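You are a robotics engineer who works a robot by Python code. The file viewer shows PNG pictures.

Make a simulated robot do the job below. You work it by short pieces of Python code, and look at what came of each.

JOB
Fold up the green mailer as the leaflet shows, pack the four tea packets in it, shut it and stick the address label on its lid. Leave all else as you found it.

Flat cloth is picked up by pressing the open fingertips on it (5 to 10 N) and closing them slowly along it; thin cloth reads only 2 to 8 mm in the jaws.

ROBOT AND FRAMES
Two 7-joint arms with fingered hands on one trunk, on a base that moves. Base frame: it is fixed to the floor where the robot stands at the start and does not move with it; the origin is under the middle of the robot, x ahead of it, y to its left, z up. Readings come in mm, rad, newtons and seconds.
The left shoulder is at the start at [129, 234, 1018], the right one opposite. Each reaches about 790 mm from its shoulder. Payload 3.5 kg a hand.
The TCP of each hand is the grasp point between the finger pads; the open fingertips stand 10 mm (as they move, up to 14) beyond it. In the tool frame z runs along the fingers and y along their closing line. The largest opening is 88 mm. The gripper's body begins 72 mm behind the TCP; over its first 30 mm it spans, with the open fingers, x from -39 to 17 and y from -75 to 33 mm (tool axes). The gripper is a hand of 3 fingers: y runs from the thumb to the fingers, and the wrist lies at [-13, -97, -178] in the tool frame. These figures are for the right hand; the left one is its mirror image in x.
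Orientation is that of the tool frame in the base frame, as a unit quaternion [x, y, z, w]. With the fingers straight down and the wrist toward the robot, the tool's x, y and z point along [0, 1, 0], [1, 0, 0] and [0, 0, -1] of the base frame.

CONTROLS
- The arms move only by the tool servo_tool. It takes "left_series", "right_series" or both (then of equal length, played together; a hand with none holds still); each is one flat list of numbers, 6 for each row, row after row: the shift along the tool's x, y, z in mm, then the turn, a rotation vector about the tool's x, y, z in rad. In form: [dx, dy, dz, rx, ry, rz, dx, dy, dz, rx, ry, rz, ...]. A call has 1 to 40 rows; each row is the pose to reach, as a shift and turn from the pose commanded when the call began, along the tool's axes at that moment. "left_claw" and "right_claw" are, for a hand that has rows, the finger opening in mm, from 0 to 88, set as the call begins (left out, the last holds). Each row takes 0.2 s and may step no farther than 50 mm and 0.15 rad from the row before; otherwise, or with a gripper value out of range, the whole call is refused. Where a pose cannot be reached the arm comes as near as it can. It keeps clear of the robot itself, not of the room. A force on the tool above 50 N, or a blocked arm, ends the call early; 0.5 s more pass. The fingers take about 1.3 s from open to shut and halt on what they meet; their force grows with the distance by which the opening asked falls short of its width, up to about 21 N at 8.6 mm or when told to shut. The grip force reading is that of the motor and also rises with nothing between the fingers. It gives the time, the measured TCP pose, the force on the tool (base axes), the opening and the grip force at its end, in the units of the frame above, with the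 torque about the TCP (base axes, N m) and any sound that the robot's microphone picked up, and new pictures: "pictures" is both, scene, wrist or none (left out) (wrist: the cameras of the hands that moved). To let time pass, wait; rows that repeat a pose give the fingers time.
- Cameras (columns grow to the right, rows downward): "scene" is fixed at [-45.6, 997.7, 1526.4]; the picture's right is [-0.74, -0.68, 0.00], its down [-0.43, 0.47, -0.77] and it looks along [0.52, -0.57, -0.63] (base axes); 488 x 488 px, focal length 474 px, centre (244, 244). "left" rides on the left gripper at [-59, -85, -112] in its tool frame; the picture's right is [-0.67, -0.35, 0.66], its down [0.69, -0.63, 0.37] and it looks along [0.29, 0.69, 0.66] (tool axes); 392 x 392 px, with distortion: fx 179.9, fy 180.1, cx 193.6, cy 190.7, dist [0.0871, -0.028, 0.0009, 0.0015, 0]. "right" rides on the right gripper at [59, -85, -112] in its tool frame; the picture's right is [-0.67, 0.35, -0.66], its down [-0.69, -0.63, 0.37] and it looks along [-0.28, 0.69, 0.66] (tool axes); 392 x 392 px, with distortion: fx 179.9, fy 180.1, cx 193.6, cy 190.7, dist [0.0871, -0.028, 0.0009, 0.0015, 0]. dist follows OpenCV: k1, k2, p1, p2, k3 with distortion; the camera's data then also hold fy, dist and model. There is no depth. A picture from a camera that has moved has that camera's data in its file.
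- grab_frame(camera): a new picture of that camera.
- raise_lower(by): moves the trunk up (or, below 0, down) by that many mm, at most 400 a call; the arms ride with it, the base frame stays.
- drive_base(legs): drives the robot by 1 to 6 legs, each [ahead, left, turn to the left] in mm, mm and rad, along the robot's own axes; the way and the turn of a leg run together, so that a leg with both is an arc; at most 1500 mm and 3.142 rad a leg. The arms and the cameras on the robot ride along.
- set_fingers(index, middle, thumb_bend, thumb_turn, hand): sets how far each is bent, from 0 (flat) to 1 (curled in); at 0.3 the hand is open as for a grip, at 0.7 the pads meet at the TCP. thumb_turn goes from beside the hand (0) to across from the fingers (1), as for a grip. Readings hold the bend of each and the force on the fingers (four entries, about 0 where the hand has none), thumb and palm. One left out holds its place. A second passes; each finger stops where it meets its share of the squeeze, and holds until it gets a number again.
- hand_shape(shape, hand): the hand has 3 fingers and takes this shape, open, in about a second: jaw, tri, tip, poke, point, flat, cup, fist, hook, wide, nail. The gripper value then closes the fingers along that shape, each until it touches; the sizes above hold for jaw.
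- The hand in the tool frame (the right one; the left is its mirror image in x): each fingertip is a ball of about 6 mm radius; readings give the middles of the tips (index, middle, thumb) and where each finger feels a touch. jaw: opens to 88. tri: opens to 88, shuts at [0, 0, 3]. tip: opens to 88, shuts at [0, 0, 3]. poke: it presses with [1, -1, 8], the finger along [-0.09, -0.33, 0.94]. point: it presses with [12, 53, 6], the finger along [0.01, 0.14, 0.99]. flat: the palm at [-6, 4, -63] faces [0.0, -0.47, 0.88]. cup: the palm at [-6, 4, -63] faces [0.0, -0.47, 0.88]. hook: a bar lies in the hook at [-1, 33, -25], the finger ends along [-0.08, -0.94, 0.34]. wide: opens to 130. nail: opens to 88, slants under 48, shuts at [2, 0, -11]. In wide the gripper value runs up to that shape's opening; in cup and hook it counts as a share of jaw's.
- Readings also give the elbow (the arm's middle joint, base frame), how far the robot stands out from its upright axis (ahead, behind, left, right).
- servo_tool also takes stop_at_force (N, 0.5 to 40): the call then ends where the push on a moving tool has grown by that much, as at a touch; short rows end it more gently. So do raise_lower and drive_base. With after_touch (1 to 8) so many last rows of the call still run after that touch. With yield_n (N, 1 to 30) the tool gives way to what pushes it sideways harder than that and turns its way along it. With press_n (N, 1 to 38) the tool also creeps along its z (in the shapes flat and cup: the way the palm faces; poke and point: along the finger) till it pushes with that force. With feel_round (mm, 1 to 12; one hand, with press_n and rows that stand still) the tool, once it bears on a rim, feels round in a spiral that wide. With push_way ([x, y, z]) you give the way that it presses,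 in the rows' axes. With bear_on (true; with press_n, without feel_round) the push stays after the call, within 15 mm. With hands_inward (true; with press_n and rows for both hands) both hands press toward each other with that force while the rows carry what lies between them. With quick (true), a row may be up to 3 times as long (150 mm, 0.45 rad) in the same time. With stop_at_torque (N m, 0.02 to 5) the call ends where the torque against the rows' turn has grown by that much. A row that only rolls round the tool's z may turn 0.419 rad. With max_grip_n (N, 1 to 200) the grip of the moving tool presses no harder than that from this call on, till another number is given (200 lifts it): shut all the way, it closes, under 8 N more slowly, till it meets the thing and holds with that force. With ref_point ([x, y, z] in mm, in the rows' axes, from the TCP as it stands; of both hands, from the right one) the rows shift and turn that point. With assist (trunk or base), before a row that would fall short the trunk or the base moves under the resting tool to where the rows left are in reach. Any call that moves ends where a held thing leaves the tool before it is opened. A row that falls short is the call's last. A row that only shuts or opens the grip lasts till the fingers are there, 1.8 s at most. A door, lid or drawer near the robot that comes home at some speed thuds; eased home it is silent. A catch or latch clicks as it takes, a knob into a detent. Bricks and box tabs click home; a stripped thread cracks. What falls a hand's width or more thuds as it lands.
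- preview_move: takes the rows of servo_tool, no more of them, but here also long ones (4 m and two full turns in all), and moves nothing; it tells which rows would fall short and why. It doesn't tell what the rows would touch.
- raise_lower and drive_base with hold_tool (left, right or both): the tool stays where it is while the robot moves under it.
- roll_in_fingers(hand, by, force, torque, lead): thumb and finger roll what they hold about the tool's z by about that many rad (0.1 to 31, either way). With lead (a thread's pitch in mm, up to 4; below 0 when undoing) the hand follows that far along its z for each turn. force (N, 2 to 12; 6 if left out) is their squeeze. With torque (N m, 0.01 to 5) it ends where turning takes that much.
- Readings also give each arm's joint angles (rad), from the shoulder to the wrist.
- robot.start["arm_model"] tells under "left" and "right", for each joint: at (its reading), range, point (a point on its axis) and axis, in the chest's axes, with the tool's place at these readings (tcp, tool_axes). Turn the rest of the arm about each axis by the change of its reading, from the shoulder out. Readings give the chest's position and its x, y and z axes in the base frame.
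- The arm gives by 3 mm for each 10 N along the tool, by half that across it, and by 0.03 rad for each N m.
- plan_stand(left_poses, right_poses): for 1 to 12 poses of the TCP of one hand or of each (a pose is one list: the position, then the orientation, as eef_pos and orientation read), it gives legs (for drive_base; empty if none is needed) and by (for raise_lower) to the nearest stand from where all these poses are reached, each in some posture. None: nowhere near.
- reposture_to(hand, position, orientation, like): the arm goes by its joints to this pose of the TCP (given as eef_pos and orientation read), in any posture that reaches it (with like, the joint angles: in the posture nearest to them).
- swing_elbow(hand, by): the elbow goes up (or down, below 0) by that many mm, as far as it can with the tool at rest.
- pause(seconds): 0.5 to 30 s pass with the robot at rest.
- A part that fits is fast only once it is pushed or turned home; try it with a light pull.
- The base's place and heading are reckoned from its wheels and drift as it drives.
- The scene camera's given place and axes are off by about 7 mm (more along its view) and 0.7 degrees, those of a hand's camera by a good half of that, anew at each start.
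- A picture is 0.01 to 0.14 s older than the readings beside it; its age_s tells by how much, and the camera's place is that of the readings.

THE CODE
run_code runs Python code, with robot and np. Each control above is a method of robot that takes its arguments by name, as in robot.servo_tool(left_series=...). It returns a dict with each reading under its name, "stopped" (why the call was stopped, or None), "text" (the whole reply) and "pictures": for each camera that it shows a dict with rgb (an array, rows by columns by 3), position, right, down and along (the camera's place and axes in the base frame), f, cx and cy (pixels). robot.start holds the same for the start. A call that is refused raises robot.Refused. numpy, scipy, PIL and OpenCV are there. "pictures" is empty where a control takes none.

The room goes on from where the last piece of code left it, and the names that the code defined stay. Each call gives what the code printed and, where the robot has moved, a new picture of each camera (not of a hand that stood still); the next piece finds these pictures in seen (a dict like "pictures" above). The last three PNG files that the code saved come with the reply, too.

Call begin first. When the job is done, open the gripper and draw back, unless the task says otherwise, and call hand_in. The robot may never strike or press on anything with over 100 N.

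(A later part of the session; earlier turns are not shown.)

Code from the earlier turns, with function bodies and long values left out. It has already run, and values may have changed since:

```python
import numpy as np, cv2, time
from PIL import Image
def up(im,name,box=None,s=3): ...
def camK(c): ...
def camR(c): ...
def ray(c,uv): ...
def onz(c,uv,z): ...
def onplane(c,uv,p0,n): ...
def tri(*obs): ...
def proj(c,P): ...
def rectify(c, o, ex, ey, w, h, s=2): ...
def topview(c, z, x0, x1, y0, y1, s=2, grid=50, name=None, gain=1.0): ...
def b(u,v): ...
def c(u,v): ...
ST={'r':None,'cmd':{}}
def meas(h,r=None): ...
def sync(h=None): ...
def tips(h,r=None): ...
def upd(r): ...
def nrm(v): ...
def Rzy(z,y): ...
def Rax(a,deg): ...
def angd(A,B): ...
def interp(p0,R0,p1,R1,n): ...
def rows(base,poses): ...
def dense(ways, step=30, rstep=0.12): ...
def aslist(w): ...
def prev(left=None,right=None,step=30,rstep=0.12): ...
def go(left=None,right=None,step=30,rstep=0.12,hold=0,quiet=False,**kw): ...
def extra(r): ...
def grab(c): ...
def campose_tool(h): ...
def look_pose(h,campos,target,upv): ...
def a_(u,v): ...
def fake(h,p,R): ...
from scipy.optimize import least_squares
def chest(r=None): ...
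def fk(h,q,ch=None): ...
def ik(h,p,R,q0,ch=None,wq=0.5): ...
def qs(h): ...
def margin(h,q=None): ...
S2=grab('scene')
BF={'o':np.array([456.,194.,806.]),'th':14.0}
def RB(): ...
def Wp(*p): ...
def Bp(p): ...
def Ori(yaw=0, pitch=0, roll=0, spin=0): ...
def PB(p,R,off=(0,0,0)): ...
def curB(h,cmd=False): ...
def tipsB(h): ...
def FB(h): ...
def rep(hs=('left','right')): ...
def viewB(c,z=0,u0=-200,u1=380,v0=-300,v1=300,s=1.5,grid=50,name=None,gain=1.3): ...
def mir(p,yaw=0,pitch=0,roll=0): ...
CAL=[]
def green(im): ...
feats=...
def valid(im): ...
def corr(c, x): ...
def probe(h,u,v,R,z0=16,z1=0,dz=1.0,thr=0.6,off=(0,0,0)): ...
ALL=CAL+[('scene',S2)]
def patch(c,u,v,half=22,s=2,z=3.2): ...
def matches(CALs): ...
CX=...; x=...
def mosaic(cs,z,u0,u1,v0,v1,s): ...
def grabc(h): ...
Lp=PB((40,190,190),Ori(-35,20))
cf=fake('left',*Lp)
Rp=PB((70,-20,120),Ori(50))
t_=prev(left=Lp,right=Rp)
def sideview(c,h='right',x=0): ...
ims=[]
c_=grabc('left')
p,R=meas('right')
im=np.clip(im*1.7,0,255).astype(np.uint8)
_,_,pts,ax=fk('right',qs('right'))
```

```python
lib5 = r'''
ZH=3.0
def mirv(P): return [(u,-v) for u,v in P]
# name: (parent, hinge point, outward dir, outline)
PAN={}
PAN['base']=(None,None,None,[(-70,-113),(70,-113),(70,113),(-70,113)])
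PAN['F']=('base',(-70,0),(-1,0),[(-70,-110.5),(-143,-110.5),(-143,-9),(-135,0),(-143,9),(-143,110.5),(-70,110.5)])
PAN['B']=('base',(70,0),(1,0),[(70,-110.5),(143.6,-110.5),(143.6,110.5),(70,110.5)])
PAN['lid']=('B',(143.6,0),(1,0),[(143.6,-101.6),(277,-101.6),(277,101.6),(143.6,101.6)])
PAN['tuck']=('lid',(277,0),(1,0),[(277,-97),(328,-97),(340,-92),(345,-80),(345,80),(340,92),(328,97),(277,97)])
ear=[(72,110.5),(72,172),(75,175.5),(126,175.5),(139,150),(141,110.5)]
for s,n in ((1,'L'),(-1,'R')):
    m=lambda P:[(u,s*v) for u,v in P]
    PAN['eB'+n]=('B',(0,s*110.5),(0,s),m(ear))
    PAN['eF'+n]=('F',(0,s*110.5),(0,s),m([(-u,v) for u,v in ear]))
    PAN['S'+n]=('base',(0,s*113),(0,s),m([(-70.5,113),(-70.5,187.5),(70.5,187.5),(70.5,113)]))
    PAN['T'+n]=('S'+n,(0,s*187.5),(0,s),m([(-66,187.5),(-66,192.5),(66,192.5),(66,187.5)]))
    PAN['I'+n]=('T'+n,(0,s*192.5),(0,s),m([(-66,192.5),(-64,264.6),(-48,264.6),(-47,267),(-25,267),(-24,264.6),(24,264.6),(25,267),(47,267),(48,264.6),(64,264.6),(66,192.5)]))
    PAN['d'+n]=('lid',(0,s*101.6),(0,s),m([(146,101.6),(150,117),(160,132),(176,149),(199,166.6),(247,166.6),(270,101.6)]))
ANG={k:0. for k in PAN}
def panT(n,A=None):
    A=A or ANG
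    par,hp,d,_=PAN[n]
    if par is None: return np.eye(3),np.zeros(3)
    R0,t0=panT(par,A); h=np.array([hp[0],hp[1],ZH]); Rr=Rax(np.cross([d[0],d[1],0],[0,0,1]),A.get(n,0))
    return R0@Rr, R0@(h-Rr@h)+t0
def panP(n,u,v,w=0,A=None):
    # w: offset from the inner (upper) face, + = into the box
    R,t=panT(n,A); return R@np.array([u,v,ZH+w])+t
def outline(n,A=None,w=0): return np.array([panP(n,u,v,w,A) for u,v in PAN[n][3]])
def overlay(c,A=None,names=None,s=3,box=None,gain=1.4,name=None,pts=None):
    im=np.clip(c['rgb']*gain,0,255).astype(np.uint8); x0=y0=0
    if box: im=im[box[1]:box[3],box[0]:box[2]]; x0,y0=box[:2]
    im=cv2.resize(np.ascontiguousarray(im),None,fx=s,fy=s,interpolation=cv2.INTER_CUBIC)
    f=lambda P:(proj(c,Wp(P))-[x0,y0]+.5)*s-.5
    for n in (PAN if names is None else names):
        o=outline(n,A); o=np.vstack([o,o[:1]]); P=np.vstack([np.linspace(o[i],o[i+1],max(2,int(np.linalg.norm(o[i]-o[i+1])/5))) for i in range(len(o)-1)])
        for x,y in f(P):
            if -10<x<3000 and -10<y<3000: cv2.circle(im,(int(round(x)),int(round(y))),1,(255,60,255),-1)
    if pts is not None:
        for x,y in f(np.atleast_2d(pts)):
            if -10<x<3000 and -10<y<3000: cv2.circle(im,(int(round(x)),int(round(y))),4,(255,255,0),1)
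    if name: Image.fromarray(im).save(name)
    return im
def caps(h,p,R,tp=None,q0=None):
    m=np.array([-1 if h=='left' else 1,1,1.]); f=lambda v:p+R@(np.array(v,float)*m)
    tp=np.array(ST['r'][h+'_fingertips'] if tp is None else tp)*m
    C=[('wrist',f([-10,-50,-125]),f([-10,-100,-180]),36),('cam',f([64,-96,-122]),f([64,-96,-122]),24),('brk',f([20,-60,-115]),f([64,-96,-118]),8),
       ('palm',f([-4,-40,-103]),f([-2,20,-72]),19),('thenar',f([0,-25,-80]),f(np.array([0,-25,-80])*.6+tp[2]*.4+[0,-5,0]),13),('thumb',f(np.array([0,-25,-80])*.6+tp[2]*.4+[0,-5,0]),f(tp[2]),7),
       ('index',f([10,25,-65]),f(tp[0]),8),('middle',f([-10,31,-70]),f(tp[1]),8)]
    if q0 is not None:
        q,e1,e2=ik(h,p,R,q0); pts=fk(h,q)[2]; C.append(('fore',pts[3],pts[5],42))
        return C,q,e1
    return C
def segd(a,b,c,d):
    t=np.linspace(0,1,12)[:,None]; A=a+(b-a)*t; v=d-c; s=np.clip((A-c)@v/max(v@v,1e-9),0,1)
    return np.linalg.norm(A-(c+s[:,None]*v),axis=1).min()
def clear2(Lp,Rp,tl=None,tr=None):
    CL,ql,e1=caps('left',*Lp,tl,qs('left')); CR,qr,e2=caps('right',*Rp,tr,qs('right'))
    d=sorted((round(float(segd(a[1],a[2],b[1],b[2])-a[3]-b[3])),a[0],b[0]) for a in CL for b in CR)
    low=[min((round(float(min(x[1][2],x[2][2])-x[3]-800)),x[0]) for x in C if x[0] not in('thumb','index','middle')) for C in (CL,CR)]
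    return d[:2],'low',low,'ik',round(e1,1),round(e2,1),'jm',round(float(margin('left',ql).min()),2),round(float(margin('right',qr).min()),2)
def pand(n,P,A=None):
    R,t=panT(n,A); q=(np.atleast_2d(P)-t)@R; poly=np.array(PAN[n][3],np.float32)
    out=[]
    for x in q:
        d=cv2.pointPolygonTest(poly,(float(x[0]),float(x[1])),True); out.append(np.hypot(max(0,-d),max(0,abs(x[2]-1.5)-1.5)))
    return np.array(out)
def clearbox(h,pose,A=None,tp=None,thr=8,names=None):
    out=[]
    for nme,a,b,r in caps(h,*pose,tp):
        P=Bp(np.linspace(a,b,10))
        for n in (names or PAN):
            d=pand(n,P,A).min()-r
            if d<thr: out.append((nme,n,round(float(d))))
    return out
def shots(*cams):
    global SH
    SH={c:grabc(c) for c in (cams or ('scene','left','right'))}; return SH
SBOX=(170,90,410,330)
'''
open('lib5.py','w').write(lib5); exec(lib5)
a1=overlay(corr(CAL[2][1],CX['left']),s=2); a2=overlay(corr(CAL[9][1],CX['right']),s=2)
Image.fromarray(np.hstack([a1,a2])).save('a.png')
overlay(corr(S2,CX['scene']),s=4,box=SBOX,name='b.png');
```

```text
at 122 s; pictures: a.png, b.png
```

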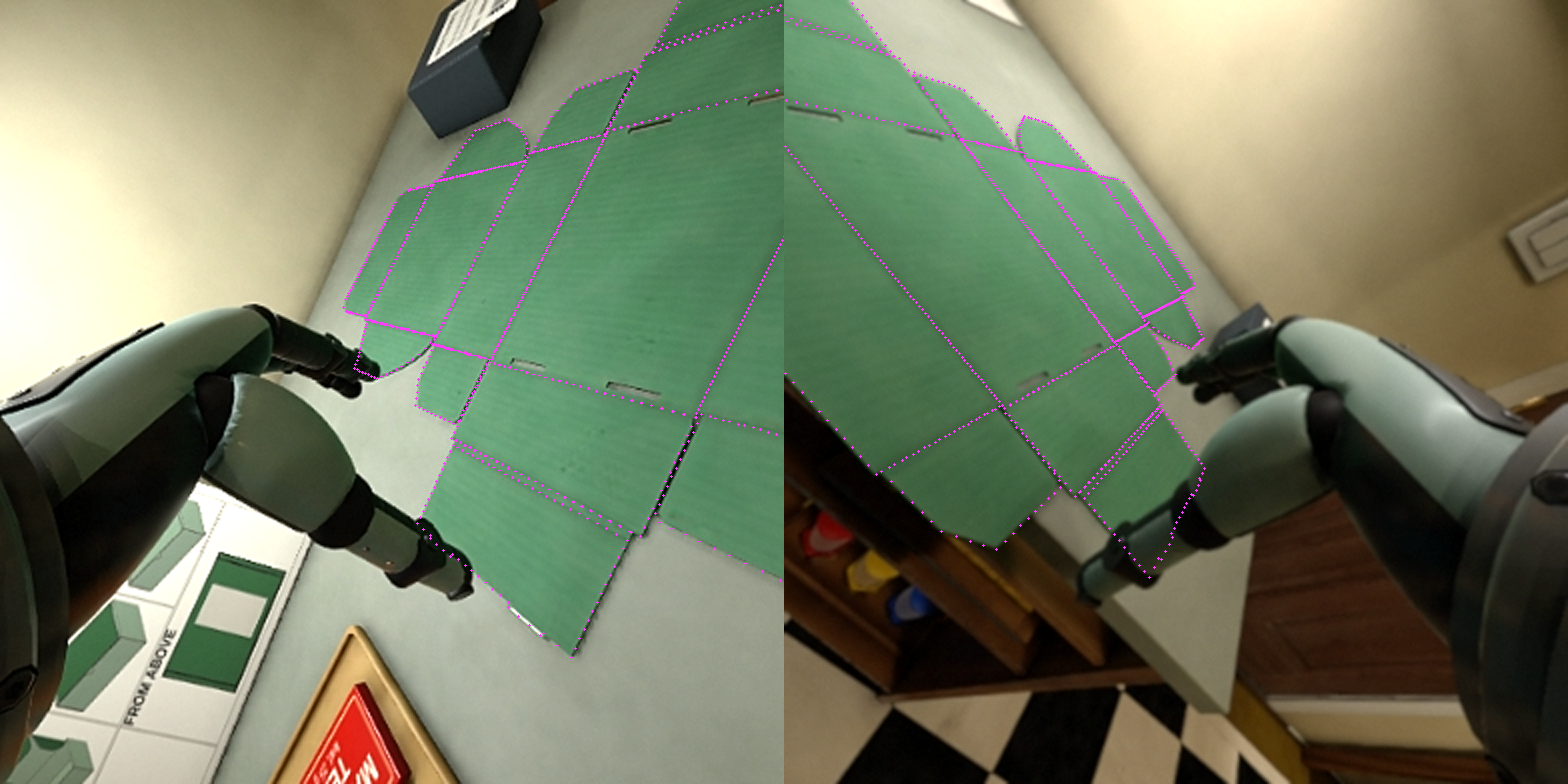

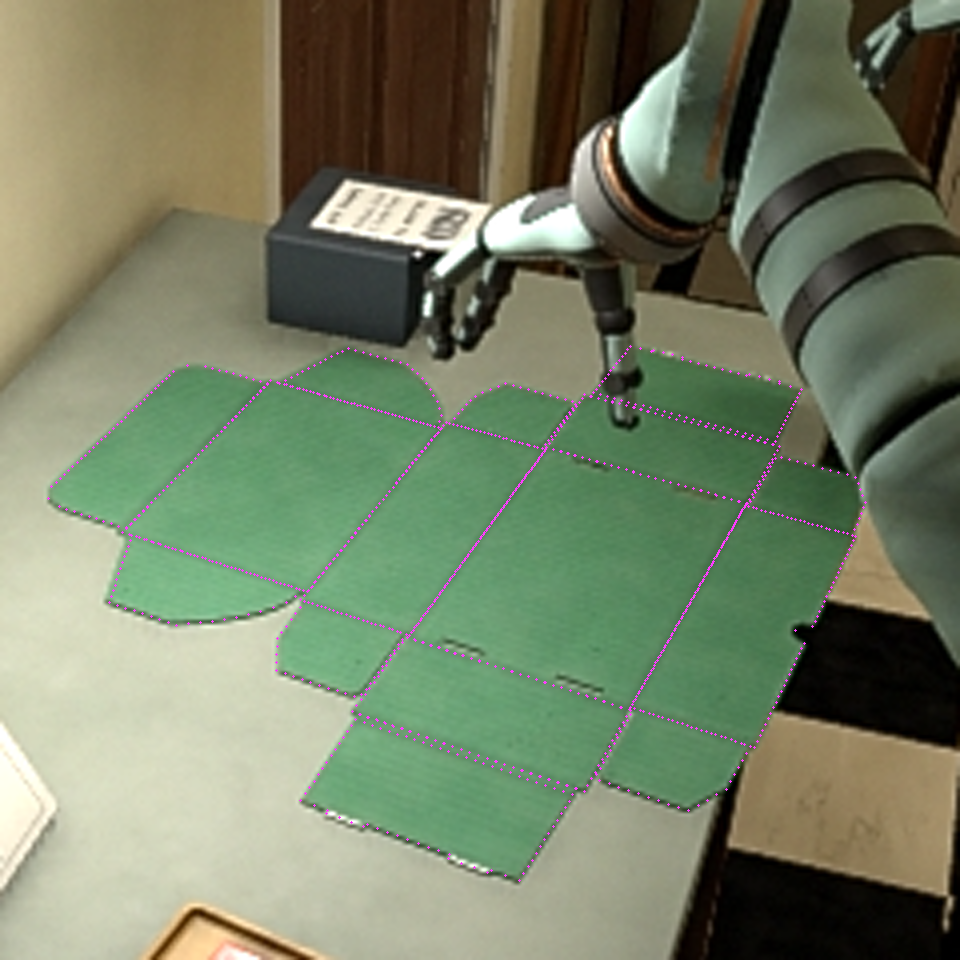

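```python
c_=corr(CAL[9][1],CX['right'])
print([Bp(onz(c_,uv,800)).round() for uv in ((145.5,252),(232,327),(231,280))])
c_=corr(S2,CX['scene']); print([Bp(onz(c_,((x+.5)/4-.5+170,(y+.5)/4-.5+90),800)).round() for x,y in ((668,955),(712,830),(830,420),(172,210),(0,410))])
upd(robot.hand_shape(shape='jaw',hand='left'))
MID=np.array([-9,89,-16.])
HL=lambda u,v,z,yaw=-80: PB((u,v,z),Ori(yaw))
def fpose(th,r=62,v=-60,yaw=35,pitch=15): return PB(panP('F',-70-r,v,-9,{'F':th}),Ori(yaw,pitch),MID)
for th in (0,45,90): print(clear2(HL(-25,50,11),fpose(th)),clearbox('right',fpose(th),{'F':th}),clearbox('left',HL(-25,50,11),{'F':th}))
WR=[PB((-60,-90,120),Ori(35,15),MID),PB((-170,-70,50),Ori(35,15),MID),PB((-165,-70,-12),Ori(35,15),MID),PB((-135,-60,-12),Ori(35,15),MID)]
print(prev(right=WR+[fpose(t) for t in (0,30,60,90)]))
```

```text
[array([ -72., -192.,    0.]), array([ -33., -376.,    0.]), array([  33., -351.,    0.])]
[array([-149.,  275.,    0.]), array([-142.,  181.,    0.]), array([ -92., -240.,    0.]), array([ 473., -298.,    0.]), array([430.,  16.,   0.])]
([(112, 'index', 'middle'), (123, 'index', 'index')], 'low', [(45, 'thenar'), (4, 'thenar')], 'ik', np.float64(0.0), np.float64(0.0), 'jm', 0.97, 0.16) [('index', 'F', 0), ('middle', 'F', -6)] [('thumb', 'base', -2), ('index', 'base', -4), ('middle', 'base', -4)]
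([(103, 'index', 'middle'), (113, 'index', 'index')], 'low', [(45, 'thenar'), (51, 'thenar')], 'ik', np.float64(0.0), np.float64(0.0), 'jm', 0.97, 0.06) [('middle', 'F', -2)] [('thumb', 'base', -2), ('index', 'base', -4), ('middle', 'base', -4)]
([(78, 'index', 'middle'), (81, 'index', 'index')], 'low', [(45, 'thenar'), (75, 'thenar')], 'ik', np.float64(0.0), np.float64(0.0), 'jm', 0.97, 0.11) [('middle', 'F', -2)] [('thumb', 'base', -2), ('index', 'base', -4), ('middle', 'base', -4)]
right hand would fall short: row 11, 12, 13, 14 (row 11: joint 4 at its end (1 is at the shoulder); short by 24.0 mm and 0.0 rad; another posture of the arm reaches the last pose; with assist the robot looks for a place from which the rows are in reach)
right fingertips at the last pose, as now bent (base frame): [[374.0, 121.0, 866.0], [395.0, 116.0, 864.0], [332.0, 107.0, 876.0]]
at 123 s; pictures: scene, left
```

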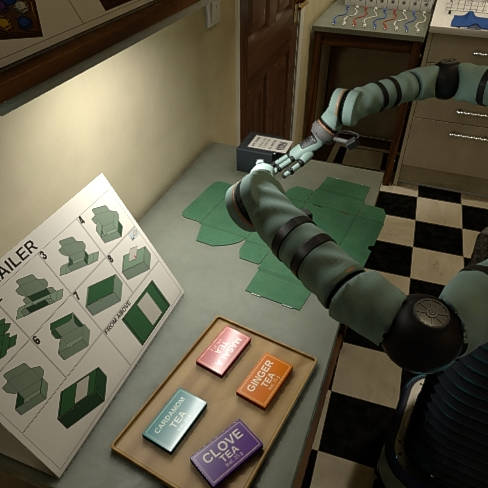

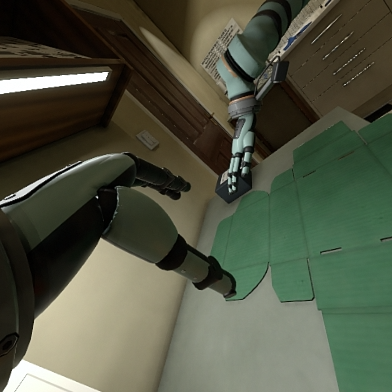

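```python
def fpose(th,r=62,v=-60,yaw=55,pitch=12): return PB(panP('F',-70-r,v,-9,{'F':th}),Ori(yaw,pitch),MID)
WR=[PB((-60,-90,120),Ori(55,12),MID),PB((-160,-80,45),Ori(55,12),MID),PB((-160,-75,-14),Ori(55,12),MID),PB((-132,-60,-14),Ori(55,12),MID)]
t_=prev(right=WR+[fpose(t) for t in (0,30,60,90)]); print(t_)
if 'every row' in t_:
    go(right=WR[:2])
    go(left=[HL(-25,80,80),HL(-25,50,22)])
    for z in np.arange(15,8,-1.):
        go(left=HL(-25,50,z),quiet=True,hold=1)
        if sum(ST['r']['left_finger forces'])>6: break
    rep(['left'])
    go(right=WR[2:],step=15)
```

```text
every row is in reach
right fingertips at the last pose, as now bent (base frame): [[374.0, 114.0, 867.0], [395.0, 116.0, 864.0], [339.0, 87.0, 878.0]]
R [-217.4 -143.8   10.1] err [-2.  -0.3 -0.7] 0.003 F [0.9 0.1 1. ] w 0.1 ff [0.0, 0.1, 0.0, 0.1, 0.0, 0.1] jm 0.05 tips [[-182.0, -77.0, 48.0], [-162.0, -81.0, 44.0], [-224.0, -94.0, 59.0]]
L [-27.   52.3  19.3] err [-2.   2.3 -2.7] 0.005 F [0.8 0.6 0. ] w 82.0 ff [0.1, 0.1, 0.1, 0.1, 0.1, 0.0] jm 0.93 tips [[-24.0, 5.0, 16.0], [-9.0, 4.0, 16.0], [-35.0, 102.0, 18.0]]
L [-25.2  51.   10.9] err [-0.2  1.   1.9] 0.010 F [0.1 0.8 8. ] w 82.2 ff [0.0, 7.6, 0.0, 0.0, 0.0, 0.0] jm 0.95 tips [[-22.0, 4.0, 8.0], [-8.0, 3.0, 9.0], [-34.0, 100.0, 9.0]]
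R [-190.2 -123.1  -49.6] err [-2.8  0.3 -1.4] 0.003 F [-2.   0.4 -0.4] w 0.1 ff [0.0, 1.6, 0.0, 0.1, 0.0, 0.1] jm 0.29 tips [[-155.0, -56.0, -12.0], [-137.0, -60.0, -17.0], [-197.0, -73.0, -0.0]]
at 135 s; pictures: scene, right, left
```

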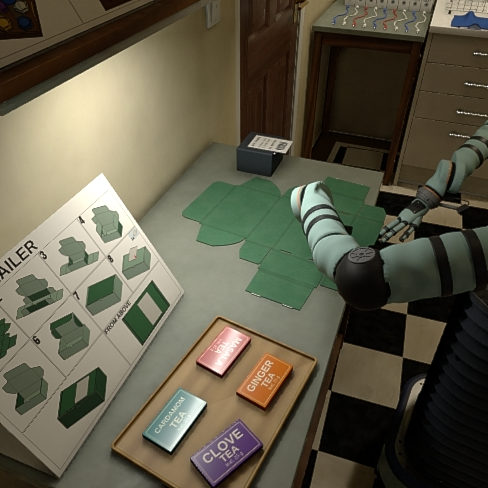

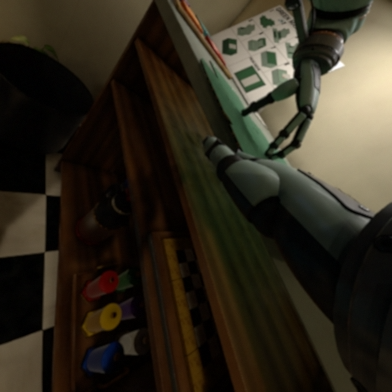

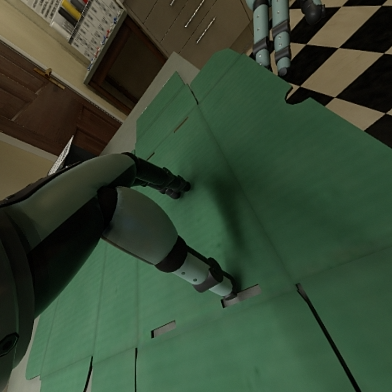

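```python
def touches(h):
    r=ST['r']; p,R=meas(h); out={}
    import re
    for l in r['text'].split('\n'):
        if l.startswith(h+'_touch'):
            parts=re.findall(r'\[[-\d\., ]+\]|(?<=[ \[])-(?=[,\]])',l.split(':',1)[1])
            for nme,s_ in zip(('index','middle','thumb','x'),parts):
                if s_!='-': out[nme]=Bp(p+R@np.array(eval(s_),float)).round(1).tolist()
    return out
print(touches('right'),touches('left'))
shots()
Image.fromarray(np.hstack([overlay(SH['left'],s=3,box=(150,0,392,242),gain=1.8),overlay(SH['right'],s=3,box=(120,0,362,242),gain=2.2)])).save('a.png')
```

```text
{'middle': [-143.1, -76.5, 3.6]} {'middle': [-8.5, -0.4, 3.3]}
at 135 s; pictures: a.png
```

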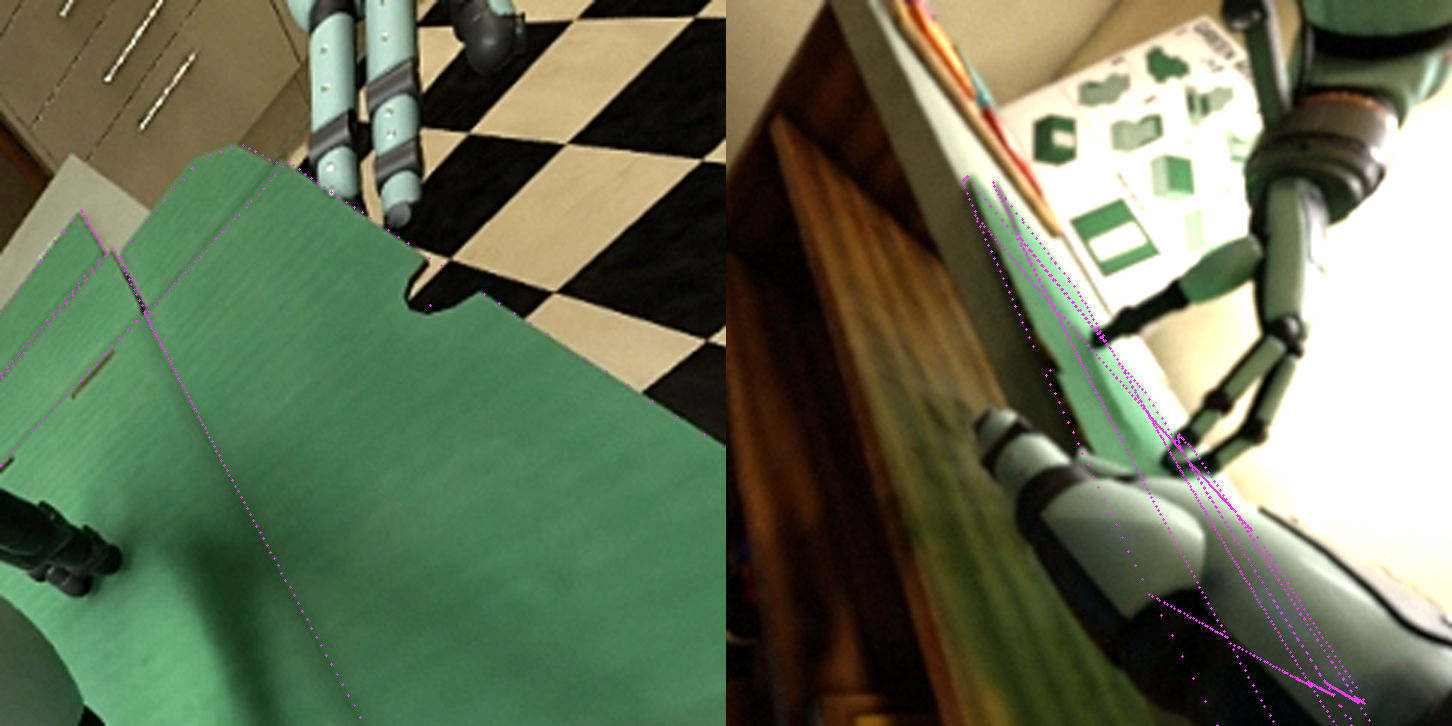

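```python
def fpose(th,r=60,v=-60,yaw=45,pitch=38): return PB(panP('F',-70-r,v,-9,{'F':th}),Ori(yaw,pitch),MID)
WR=[PB((-160,-70,-14),Ori(55,12),MID),PB((-160,-70,-16),Ori(45,38),MID),PB((-130,-60,-16),Ori(45,38),MID)]
t_=prev(right=WR+[fpose(t) for t in (0,30,60,90)]); print(t_)
if 'every row' in t_:
    go(right=WR,step=15)
    for th in range(0,91,10):
        go(right=fpose(th),quiet=True,hold=1); print(th,ST['r']['right_finger forces'][:3],FB('right').round(1),touches('right'),ST['r']['left_finger forces'][:5])
        if max(ST['r']['right_finger forces'])>8: break
    rep()
    shots(); Image.fromarray(np.hstack([overlay(SH['left'],{'F':th},s=2,gain=1.8),overlay(SH['right'],{'F':th},s=2,gain=1.8)])).save('a.png')
```

```text
every row is in reach
right fingertips at the last pose, as now bent (base frame): [[374.0, 117.0, 861.0], [394.0, 116.0, 860.0], [334.0, 96.0, 855.0]]
R [-180.3  -95.3  -84.3] err [-1.3  1.  -0.9] 0.001 F [-0.5 -0.7 -0.3] w 0.1 ff [0.1, 0.0, 0.0, 0.1, 0.0, 0.0] jm 0.56 tips [[-151.0, -52.0, -18.0], [-132.0, -60.0, -16.0], [-196.0, -63.0, -24.0]]
0 [0.1, 0.2, 0.0] [-0.1  0.2 -0.3] {'middle': [-143.0, -71.3, 1.8]} [0.0, 8.2, 0.0, 0.1, 0.0]
10 [0.0, 1.7, 0.0] [ 0.2 -1.6 -1.4] {'middle': [-141.9, -69.7, 9.6]} [0.1, 8.2, 0.0, 0.0, 0.1]
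20 [0.0, 3.2, 0.1] [ 0.4 -0.4 -4.2] {'middle': [-129.4, -63.1, 16.2]} [0.1, 8.1, 0.0, 0.0, 0.0]
30 [0.1, 4.9, 0.0] [-0.2 -1.2 -5.3] {'middle': [-126.4, -61.6, 27.3]} [0.1, 10.5, 0.1, 0.1, 0.4]
40 [0.0, 5.4, 0.0] [-1.4 -0.5 -6.8] {'middle': [-118.0, -58.8, 33.1]} [0.0, 11.1, 0.1, 0.1, 1.0]
50 [0.0, 4.9, 0.1] [-2.  -0.4 -4.8] {'middle': [-110.9, -56.9, 45.6]} [0.1, 10.3, 0.0, 0.0, 1.1]
60 [0.0, 3.8, 0.1] [-2.8 -1.2 -2.6] {'middle': [-107.3, -59.3, 60.4]} [0.1, 8.3, 0.1, 0.0, 0.1]
70 [0.0, 2.9, 0.0] [-3.3 -0.3 -0.3] {'middle': [-96.3, -59.1, 64.0]} [0.0, 6.8, 0.0, 0.1, 0.0]
80 [0.0, 4.4, 0.0] [-3.7 -0.9 -0.3] {'middle': [-86.3, -59.1, 66.0]} [0.1, 7.1, 0.0, 0.0, 0.0]
90 [0.0, 3.8, 0.0] [-2.7  0.7 -1.5] {'middle': [-74.9, -57.2, 67.9]} [0.0, 7.7, 0.0, 0.0, 0.0]
L [-26.4  50.   12. ] err [-1.4 -0.   3. ] 0.012 F [ 0.1 -0.9  7.1] w 82.0 ff [0.0, 7.7, 0.0, 0.0, 0.0, 0.0] jm 0.95 tips [[-22.0, 2.0, 10.0], [-9.0, 3.0, 10.0], [-36.0, 98.0, 11.0]]
R [-129.8  -94.4   -4.6] err [-1.8  1.8 -0.2] 0.012 F [-2.7  0.7 -1.5] w 0.1 ff [0.0, 3.8, 0.0, 0.0, 0.1, 0.0] jm 0.39 tips [[-101.0, -52.0, 62.0], [-82.0, -59.0, 63.0], [-146.0, -62.0, 56.0]]
at 147 s; pictures: scene, right, a.png
```

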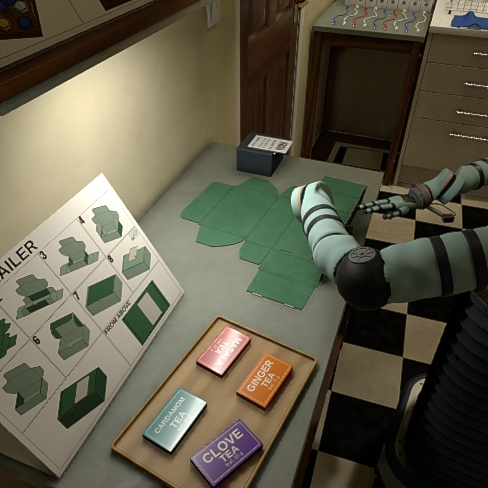

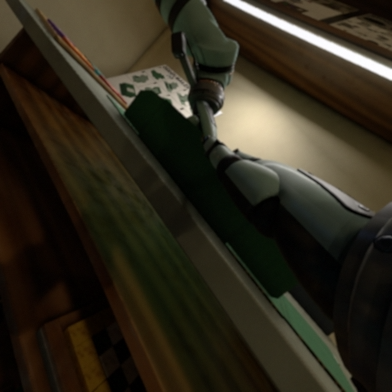

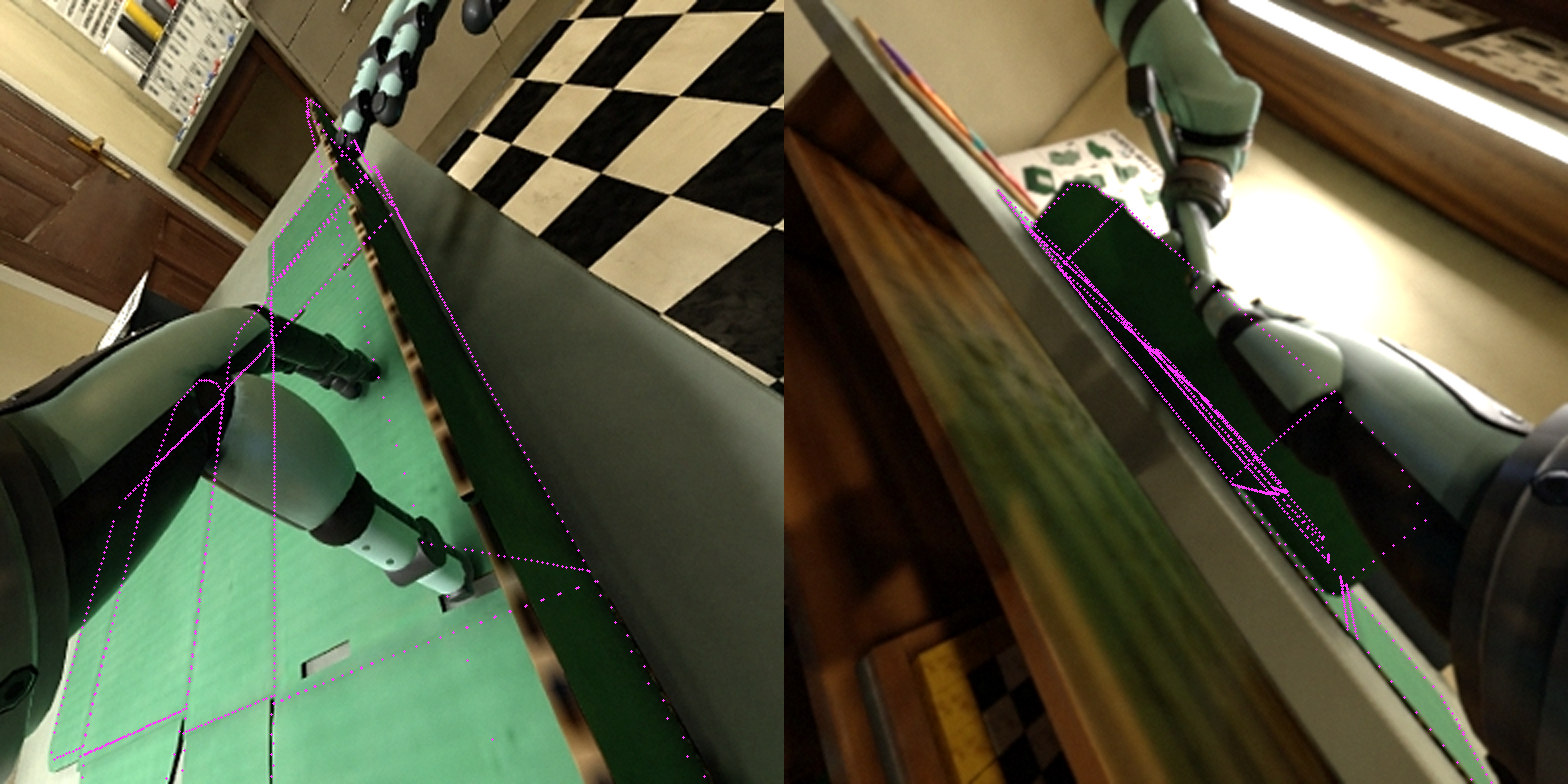

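```python
HL=lambda u,v,z,yaw=-80: PB((u,v,z),Ori(yaw,-1.3))
go(left=HL(-25,50,8.5),hold=1)
for th in (85,80,75,70,65,60,55,50,45,40):
    go(right=fpose(th),quiet=True,hold=1); print(th,ST['r']['right_finger forces'][:3],tipsB('right')[1].round(1),touches('right'))
    if max(ST['r']['right_finger forces'])<0.25: break
go(right=PB((-170,-70,60),Ori(45,38),MID))
shots(); Image.fromarray(np.hstack([overlay(SH['left'],{'F':th},s=2,gain=1.8),overlay(SH['right'],{'F':th},s=2,gain=1.8)])).save('a.png')
```

```text
L [-24.7  50.3  14.4] err [0.3 0.3 5.9] 0.017 F [-0.1 -0.5  9.5] w 82.1 ff [0.0, 9.4, 0.0, 0.1, 0.1, 0.1] jm 0.96 tips [[-21.0, 2.0, 11.0], [-8.0, 2.0, 11.0], [-33.0, 101.0, 14.0]]
85 [0.0, 1.7, 0.1] [-85.5 -60.5  61. ] {'middle': [-79.5, -58.5, 64.8]}
80 [0.1, 2.0, 0.0] [-91.8 -60.3  58.8] {'middle': [-84.1, -57.8, 62.4]}
75 [0.0, 1.7, 0.0] [-97.9 -60.1  58.3] {'middle': [-90.1, -58.6, 62.4]}
70 [0.0, 0.7, 0.0] [-101.   -59.7   57.7] {'middle': [-94.7, -58.1, 62.0]}
65 [0.0, 0.3, 0.1] [-105.2  -58.2   51.9] {}
60 [0.1, 0.0, 0.0] [-111.1  -59.1   50.4] {}
R [-221.  -105.5   -9.3] err [-2.1  0.8 -1.9] 0.005 F [ 0.  -0.3 -0.8] w 0.1 ff [0.0, 0.0, 0.0, 0.0, 0.0, 0.0] jm 0.21 tips [[-192.0, -63.0, 57.0], [-173.0, -70.0, 59.0], [-237.0, -73.0, 52.0]]
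at 156 s; pictures: scene, right, a.png
```

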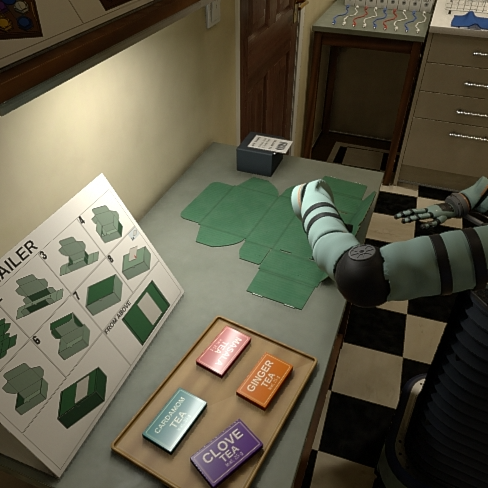

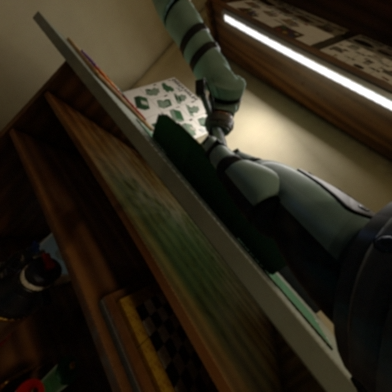

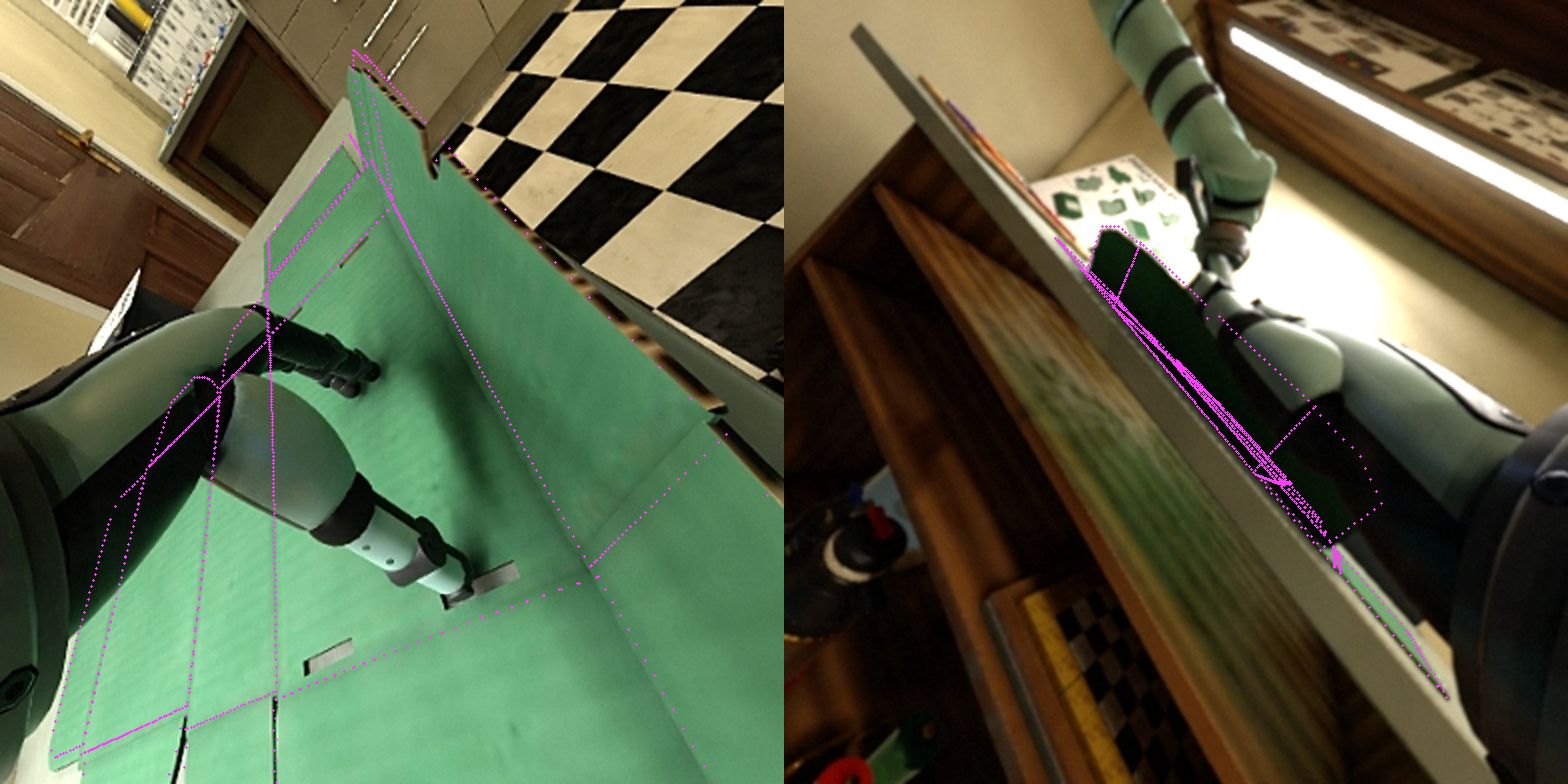

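```python
lib6 = r'''
from matplotlib.path import Path as MPath
'''
lib6 = r'''
def inpoly(poly,q):
    x,y=q[:,0],q[:,1]; ins=np.zeros(len(q),bool); n=len(poly)
    for i in range(n):
        x1,y1=poly[i]; x2,y2=poly[(i+1)%n]
        if y1!=y2: ins^=((y1>y)!=(y2>y))&(x<(x2-x1)*(y-y1)/(y2-y1)+x1)
    return ins
def robotcaps():
    C=[]
    for h in ('left','right'):
        p,R=meas(h); C+=caps(h,p,R); pts=fk(h,qs(h))[2]
        C+=[('fore',pts[3],pts[5],48),('upper',pts[1],pts[3],58)]
    return C
def visible(c,Pb,own,A,RC):
    o=Bp(c['position']); d=Pb-o; vis=np.ones(len(Pb),bool); L=np.linalg.norm(d,axis=1)
    for n in PAN:
        R,t=panT(n,A); ol=(o-t)@R; dl=d@R
        with np.errstate(all='ignore'): s=(1.5-ol[2])/dl[:,2]
        q=ol[:2]+dl[:,:2]*s[:,None]
        vis&=~((s>0)&(s*L<L-6)&(own!=n)&inpoly(PAN[n][3],np.nan_to_num(q)))
    for nme,a,b,r in RC:
        a,b=Bp(a),Bp(b)
        if nme in('cam','brk','wrist') and min(np.linalg.norm(a-o),np.linalg.norm(b-o))<r+15: continue
        for x in np.linspace(a,b,8):
            s=np.clip((d@(x-o))/L**2,0,1); vis&=np.linalg.norm(o+d*s[:,None]-x,axis=1)>r+4
    return vis
def edgepts(names,A):
    out=[]
    for n in names:
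        P=np.array(PAN[n][3],float)
        for i in range(len(P)):
            a,b=P[i],P[(i+1)%len(P)]; L=np.linalg.norm(b-a)
            if L<8: continue
            t=(b-a)/L
            for s in np.arange(4,L-3,5.):
                x=a+t*s; skip=False
                for m in PAN:
                    if m!=n and (PAN[m][0]==n or PAN[n][0]==m) and cv2.pointPolygonTest(np.array(PAN[m][3],np.float32),(float(x[0]),float(x[1])),True)>-0.3:
                        ch=m if PAN[m][0]==n else n
                        if abs(A.get(ch,0))<35 or ch==m: skip=True
                if not skip: out.append((n,x,t))
    return out
def fit(cams=None,free=(),pose=True,names=None,rad=(10,7,5,3),apply=True,RC=None,A0=None,sig=15):
    cams=cams or list(SH.values()); A=dict(A0 or ANG); RC=robotcaps() if RC is None else RC; names=names or [n for n in PAN if n[0]!='T']
    G=[]
    for c in cams:
        f=c['rgb'].astype(np.float32)+6; I=np.log(f.sum(2)); g=(f[...,1]-f[...,0])/(f[...,1]+f[...,0])
        G.append(cv2.GaussianBlur(np.dstack([I*0.6,g*3]).astype(np.float32),(0,0),0.7))
    x=np.r_[0,0,0,[A[k] for k in free]].astype(float); x0=x.copy()
    E=edgepts(names,A); own=np.array([e[0] for e in E]); X=np.array([[e[1][0],e[1][1],1.8] for e in E]); T=np.array([[e[2][0],e[2][1],0] for e in E])
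    def pts(x,X):
        B=dict(A); B.update({k:v for k,v in zip(free,x[3:])})
        for k in ('L','R'):
            if 'I'+k in free and 'T'+k not in free: B['T'+k]=B['I'+k]
        out=np.zeros_like(X)
        for n in set(own): R,t=panT(n,B); out[own==n]=X[own==n]@R.T+t
        return out,B
    def tr(x,P): return P@Rax([0,0,1],x[2]).T+[x[0],x[1],0]
    for rd in rad:
        P0,B=pts(x,X); P=tr(x,P0); P2=tr(x,pts(x,X+T)[0]); ob=[]
        for c,g in zip(cams,G):
            uv=proj(c,Wp(P)); t=proj(c,Wp(P2))-uv; tl=np.linalg.norm(t,axis=1); nn=np.stack([-t[:,1],t[:,0]],1)/(tl[:,None]+1e-9)
            ok=(uv>rd+2).all(1)&(uv<g.shape[0]-rd-3).all(1)&visible(c,P0,own,B,RC)
            i=np.where(ok)[0]
            if not len(i): continue
            r_=rd*(0.5 if g.shape[0]>400 else 1); ss=np.arange(-r_-.5,r_+.51,.5); sp=(uv[i,None]+nn[i,None]*ss[None,:,None]).astype(np.float32)
            v=cv2.remap(g,sp[...,0],sp[...,1],cv2.INTER_LINEAR); gr=np.linalg.norm(v[:,2:]-v[:,:-2],axis=2); s2=ss[1:-1]
            k=(gr*np.exp(-(s2/r_)**2*.5)).argmax(1); mg=gr[np.arange(len(i)),k]; good=mg>0.05
            ob.append((c,i[good],(uv[i]+nn[i]*s2[k][:,None])[good],nn[i][good],np.minimum(1,tl[i][good]*2.5)))
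        def res(x):
            P=Wp(tr(x,pts(x,X)[0]))
            return np.concatenate([((proj(c,P[i])-q)*n_).sum(1)*w for c,i,q,n_,w in ob if len(i)]+[(x[:3]-x0[:3])/(20 if pose else 0.001),(x[3:]-x0[3:])/sig])
        def loss(z):
            n=len(z)-len(x); o=np.vstack([np.log1p(z),1/(1+z),-1/(1+z)**2]); o[0,n:]=z[n:]; o[1,n:]=1; o[2,n:]=0; return o
        s=least_squares(res,x,loss=loss,f_scale=max(1,rd/4),diff_step=None,max_nfev=15); x=s.x
    B=pts(x,X)[1]; r=res(x)[:-len(x)]
    cnt={k:int(sum((own[i]==k).sum() for c,i,q,n_,w in ob)) for k in free}
    print('fit d',x[:3].round(1),{k:(round(float(B[k]),1),cnt[k]) for k in free},'n',len(r),'med %.2f'%np.median(abs(r)))
    if apply:
        ANG.update(B); BF['o']=Wp(x[0],x[1],0); BF['th']+=x[2]
    return x
def show(cams=('left','right'),s=1.6,gain=1.6,A=None,name='a.png',**k):
    ims=[overlay(SH[c],A,s=s*392/240 if c=='scene' else s,gain=gain,box=SBOX if c=='scene' else None,**k) for c in cams]
    H=min(i.shape[0] for i in ims); Image.fromarray(np.hstack([i[:H] for i in ims])).save(name)
'''
open('lib6.py','w').write(lib6); exec(lib6)
go(left=[PB((-25,50,50),Ori(-80)),PB((0,170,130),Ori(-50))],right=PB((-100,-130,170),Ori(45,10),MID),quiet=True)
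ANG['F']=62.; shots(); t0=time.time()
fit(free=['F']); print(BF,time.time()-t0); show(('left','scene'))
```

```text
Traceback (most recent call last):
  File "code29", line 91, in <module>
    go(left=[PB((-25,50,50),Ori(-80)),PB((0,170,130),Ori(-50))],right=PB((-100,-130,170),Ori(45,10),MID),quiet=True)
    ~~^^^^^^^^^^^^^^^^^^^^^^^^^^^^^^^^^^^^^^^^^^^^^^^^^^^^^^^^^^^^^^^^^^^^^^^^^^^^^^^^^^^^^^^^^^^^^^^^^^^^^^^^^^^^^^
IndexError: list index out of range
at 156 s; pictures: none, as the robot has not moved
```

```python
_dense=dense
def dense(ways,step=30,rstep=0.12):
    m=max(len(w) for w in ways.values())
    return _dense({h:list(w)+[w[-1]]*(m-len(w)) for h,w in ways.items()},step,rstep)
go(left=[PB((-25,50,50),Ori(-80)),PB((0,170,130),Ori(-50))],right=[PB((-170,-80,110),Ori(45,30),MID),PB((-70,-100,170),Ori(45,10),MID)])
ANG['F']=62.; shots(); t0=time.time()
fit(free=['F']); print(BF,time.time()-t0); show(('left','scene'))
```

```text
L [-27.2  51.4  48.2] err [ -27.2 -118.6  -81.8] 0.525 F [ 1.7 -1.5  0.5] w 82.3 ff [0.0, 0.0, 0.0, 0.0, 0.1, 0.1] jm 0.89 tips [[-23.0, 4.0, 45.0], [-11.0, 3.0, 45.0], [-36.0, 102.0, 47.0]]
R [-224.6 -120.2   40.4] err [-88.2  33.4 -98.4] 0.374 F [ 0.5 -0.8  0. ] w 0.1 ff [0.0, 0.1, 0.1, 0.0, 0.1, 0.0] jm -0.00 tips [[-190.0, -72.0, 101.0], [-171.0, -79.0, 101.0], [-235.0, -83.0, 99.0]]
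  stopped: None ['right hand out of reach, approached as far as the arm can: row 3 (row 3: joint 4 at its end (1 is at the shoulder); short by 11.0 mm and 0.017 rad)']
fit d [ 4.7 -0.7  1.5] {'F': (57.4, 143)} n 698 med 0.38
{'o': array([461.065, 195.529, 800.   ]), 'th': np.float64(16.928680857577035)} 0.46309494972229004
at 158 s; pictures: scene, right, left, a.png
```

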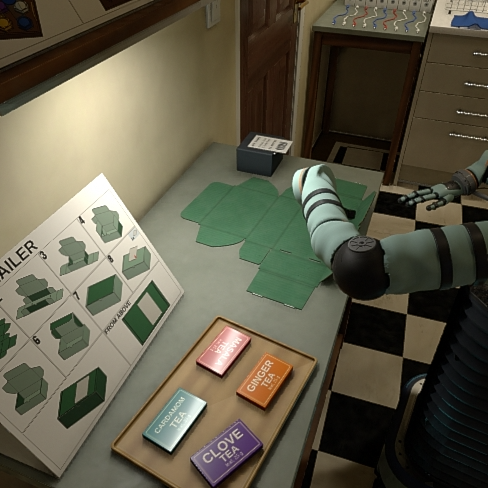

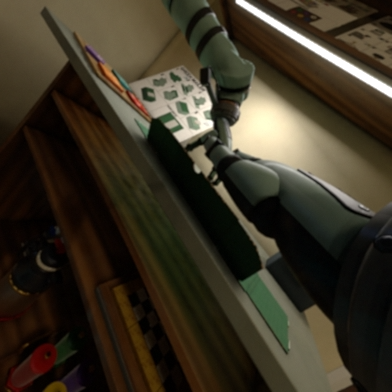

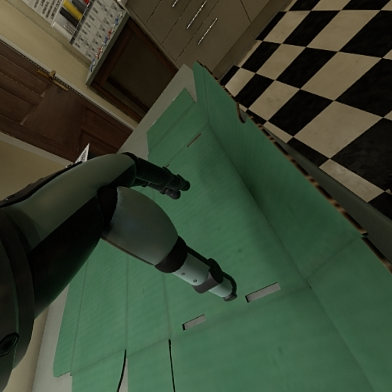

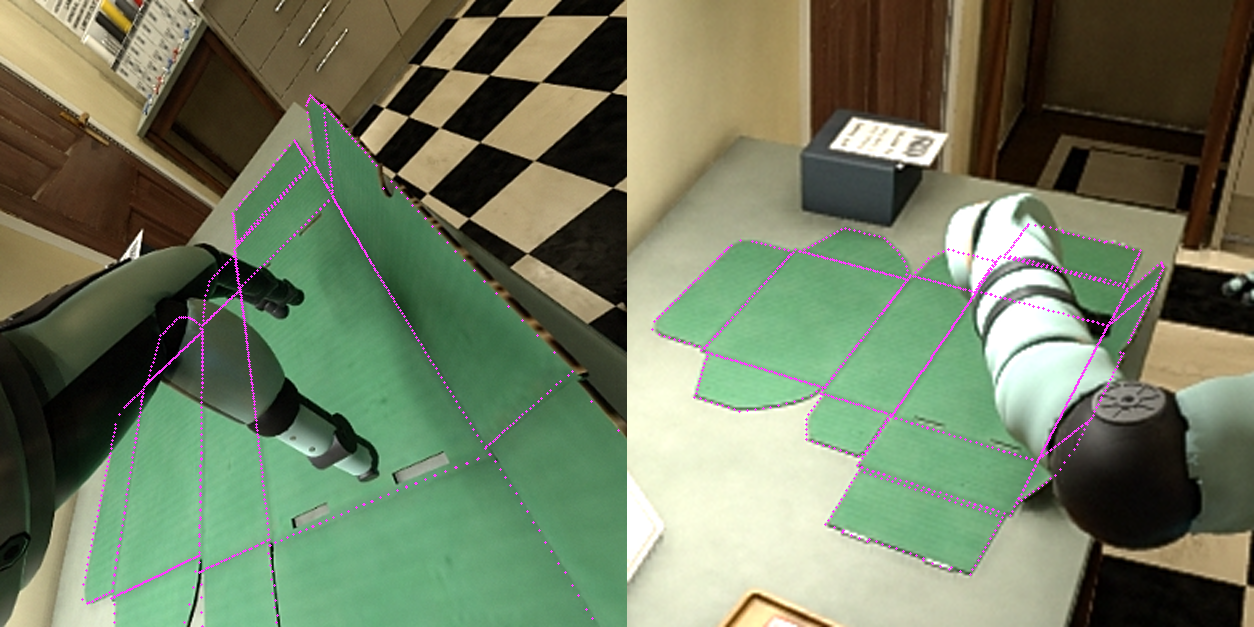

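```python
_go=go
class Short(Exception): pass
def go(left=None,right=None,step=30,rstep=0.12,hold=0,quiet=False,ok=False,**kw):
    ways={h:aslist(w) for h,w in (('left',left),('right',right)) if w is not None}
    d=dense(ways,step,rstep)
    for h in d: d[h]+= [d[h][-1]]*hold
    n=len(next(iter(d.values()))); bad=False
    for i in range(0,n,40):
        a={h+'_series':rows(ST['cmd'][h],d[h][i:i+40]) for h in d}
        r=upd(robot.servo_tool(**a,**kw))
        for h in d: ST['cmd'][h]=d[h][min(i+40,n)-1]
        bad=bool(r['stopped']) or 'out of reach' in r['text']
        if bad or 'press_n' in kw or 'yield_n' in kw:
            for h in d: sync(h)
        if bad: break
    e=[l for l in extra(r) if 'joints allow a turn' not in l]
    if not quiet or bad: rep(list(d))
    elif e: print('  note:',e)
    if bad and not ok: raise Short(str(r['stopped']))
    return r
def safe(left=None,right=None,**kw):
    t=prev(left,right)
    if 'every row' not in t: print(t); raise Short('preview')
    return go(left,right,**kw)
sync()
safe(left=PB((-10,170,170),Ori(-50)),right=PB((-70,-100,190),Ori(45,10),MID),quiet=True)
upd(robot.raise_lower(by=-50)); sync()
upd(robot.hand_shape(shape='flat',hand='left')); upd(robot.hand_shape(shape='jaw',hand='right'))
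print(Bp(fk('left',qs('left'))[2][1]),Bp(fk('right',qs('right'))[2][1]),ST['r']['left_fingertips'])
MIDL=np.array([9,89,-16.])
def fpin(a,r=55,v=-55,pitch=None): return PB(panP('F',-70-r,v,-1.5,{'F':a}),Ori(0,(85-a) if pitch is None else pitch))
print(prev(right=[fpin(57,100),fpin(57),fpin(30)]))
def lfl(p,yaw=-58,pitch=15): return PB(p,Ori(yaw,pitch),MIDL)
print(prev(left=[lfl((150,190,40)),lfl((190,135,14))]))
print(clear2(lfl((190,135,14)),fpin(30)))
```

```text
right hand would fall short: row 1, 2, 3, 4, 5, 6 (row 1: joint 4 at its end (1 is at the shoulder); short by 22.0 mm and 0.052 rad; another posture of the arm reaches the last pose; with assist the robot looks for a place from which the rows are in reach)
left fingertips at the last pose, as now bent (base frame): [[441.0, 326.0, 967.0], [450.0, 336.0, 967.0], [360.0, 384.0, 969.0]]
right fingertips at the last pose, as now bent (base frame): [[401.0, 81.0, 993.0], [422.0, 79.0, 991.0], [363.0, 60.0, 1006.0]]
Traceback (most recent call last):
  File "code31", line 27, in <module>
    safe(left=PB((-10,170,170),Ori(-50)),right=PB((-70,-100,190),Ori(45,10),MID),quiet=True)
    ~~~~^^^^^^^^^^^^^^^^^^^^^^^^^^^^^^^^^^^^^^^^^^^^^^^^^^^^^^^^^^^^^^^^^^^^^^^^^^^^^^^^^^^^
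  File "code31", line 24, in safe
    if 'every row' not in t: print(t); raise Short('preview')
                                       ^^^^^^^^^^^^^^^^^^^^^^
Short: preview
at 158 s; pictures: scene
```

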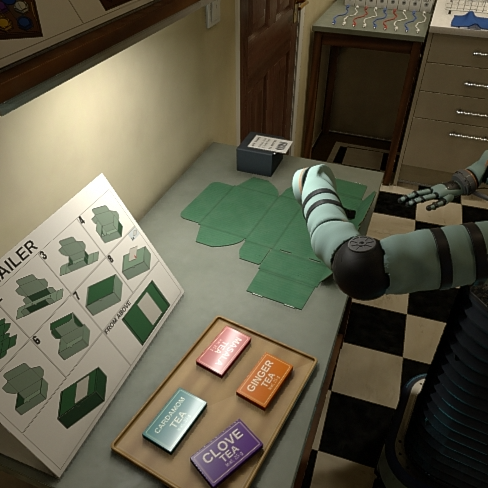

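```python
safe(left=PB((-10,170,150),Ori(-50)),quiet=True)
safe(right=[PB((-100,-80,105),Ori(50,28),MID),PB((0,-80,150),Ori(45,5),MID)],quiet=True)
upd(robot.raise_lower(by=-50)); sync()
upd(robot.hand_shape(shape='flat',hand='left')); upd(robot.hand_shape(shape='jaw',hand='right'))
print(Bp(fk('left',qs('left'))[2][1]),Bp(fk('right',qs('right'))[2][1]),ST['r']['left_fingertips'])
MIDL=np.array([9,89,-16.])
def fpin(a,r=55,v=-55,pitch=None): return PB(panP('F',-70-r,v,-1.5,{'F':a}),Ori(0,(85-a) if pitch is None else pitch))
print(prev(right=[fpin(57,100),fpin(57),fpin(30)]))
def lfl(p,yaw=-58,pitch=15): return PB(p,Ori(yaw,pitch),MIDL)
print(prev(left=[lfl((150,190,40)),lfl((190,135,14))]))
print(clear2(lfl((190,135,14)),fpin(30)))
```

```text
[-434.113  257.496  277.464] [-460.516 -214.995  273.319] [[-9.4, 79.6, -18.2], [9.4, 89.6, -16.0], [-33.8, 47.0, -39.6]]
right hand would fall short: row 7, 8 (row 7: the arm would meet the robot's body; short by 12.0 mm and 0.105 rad; another posture of the arm reaches the last pose; with assist the robot looks for a place from which the rows are in reach)
right fingertips at the last pose, as now bent (base frame): [[392.0, 123.0, 870.0], [399.0, 109.0, 869.0], [342.0, 112.0, 791.0]]
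every row is in reach
left fingertips at the last pose, as now bent (base frame): [[584.0, 374.0, 812.0], [605.0, 380.0, 813.0], [540.0, 379.0, 825.0]]
([(284, 'thumb', 'index'), (293, 'thumb', 'middle')], 'low', [(24, 'thenar'), (-22, 'fore')], 'ik', np.float64(0.0), np.float64(0.0), 'jm', 0.8, 0.25)
at 165 s; pictures: scene, right, left
```

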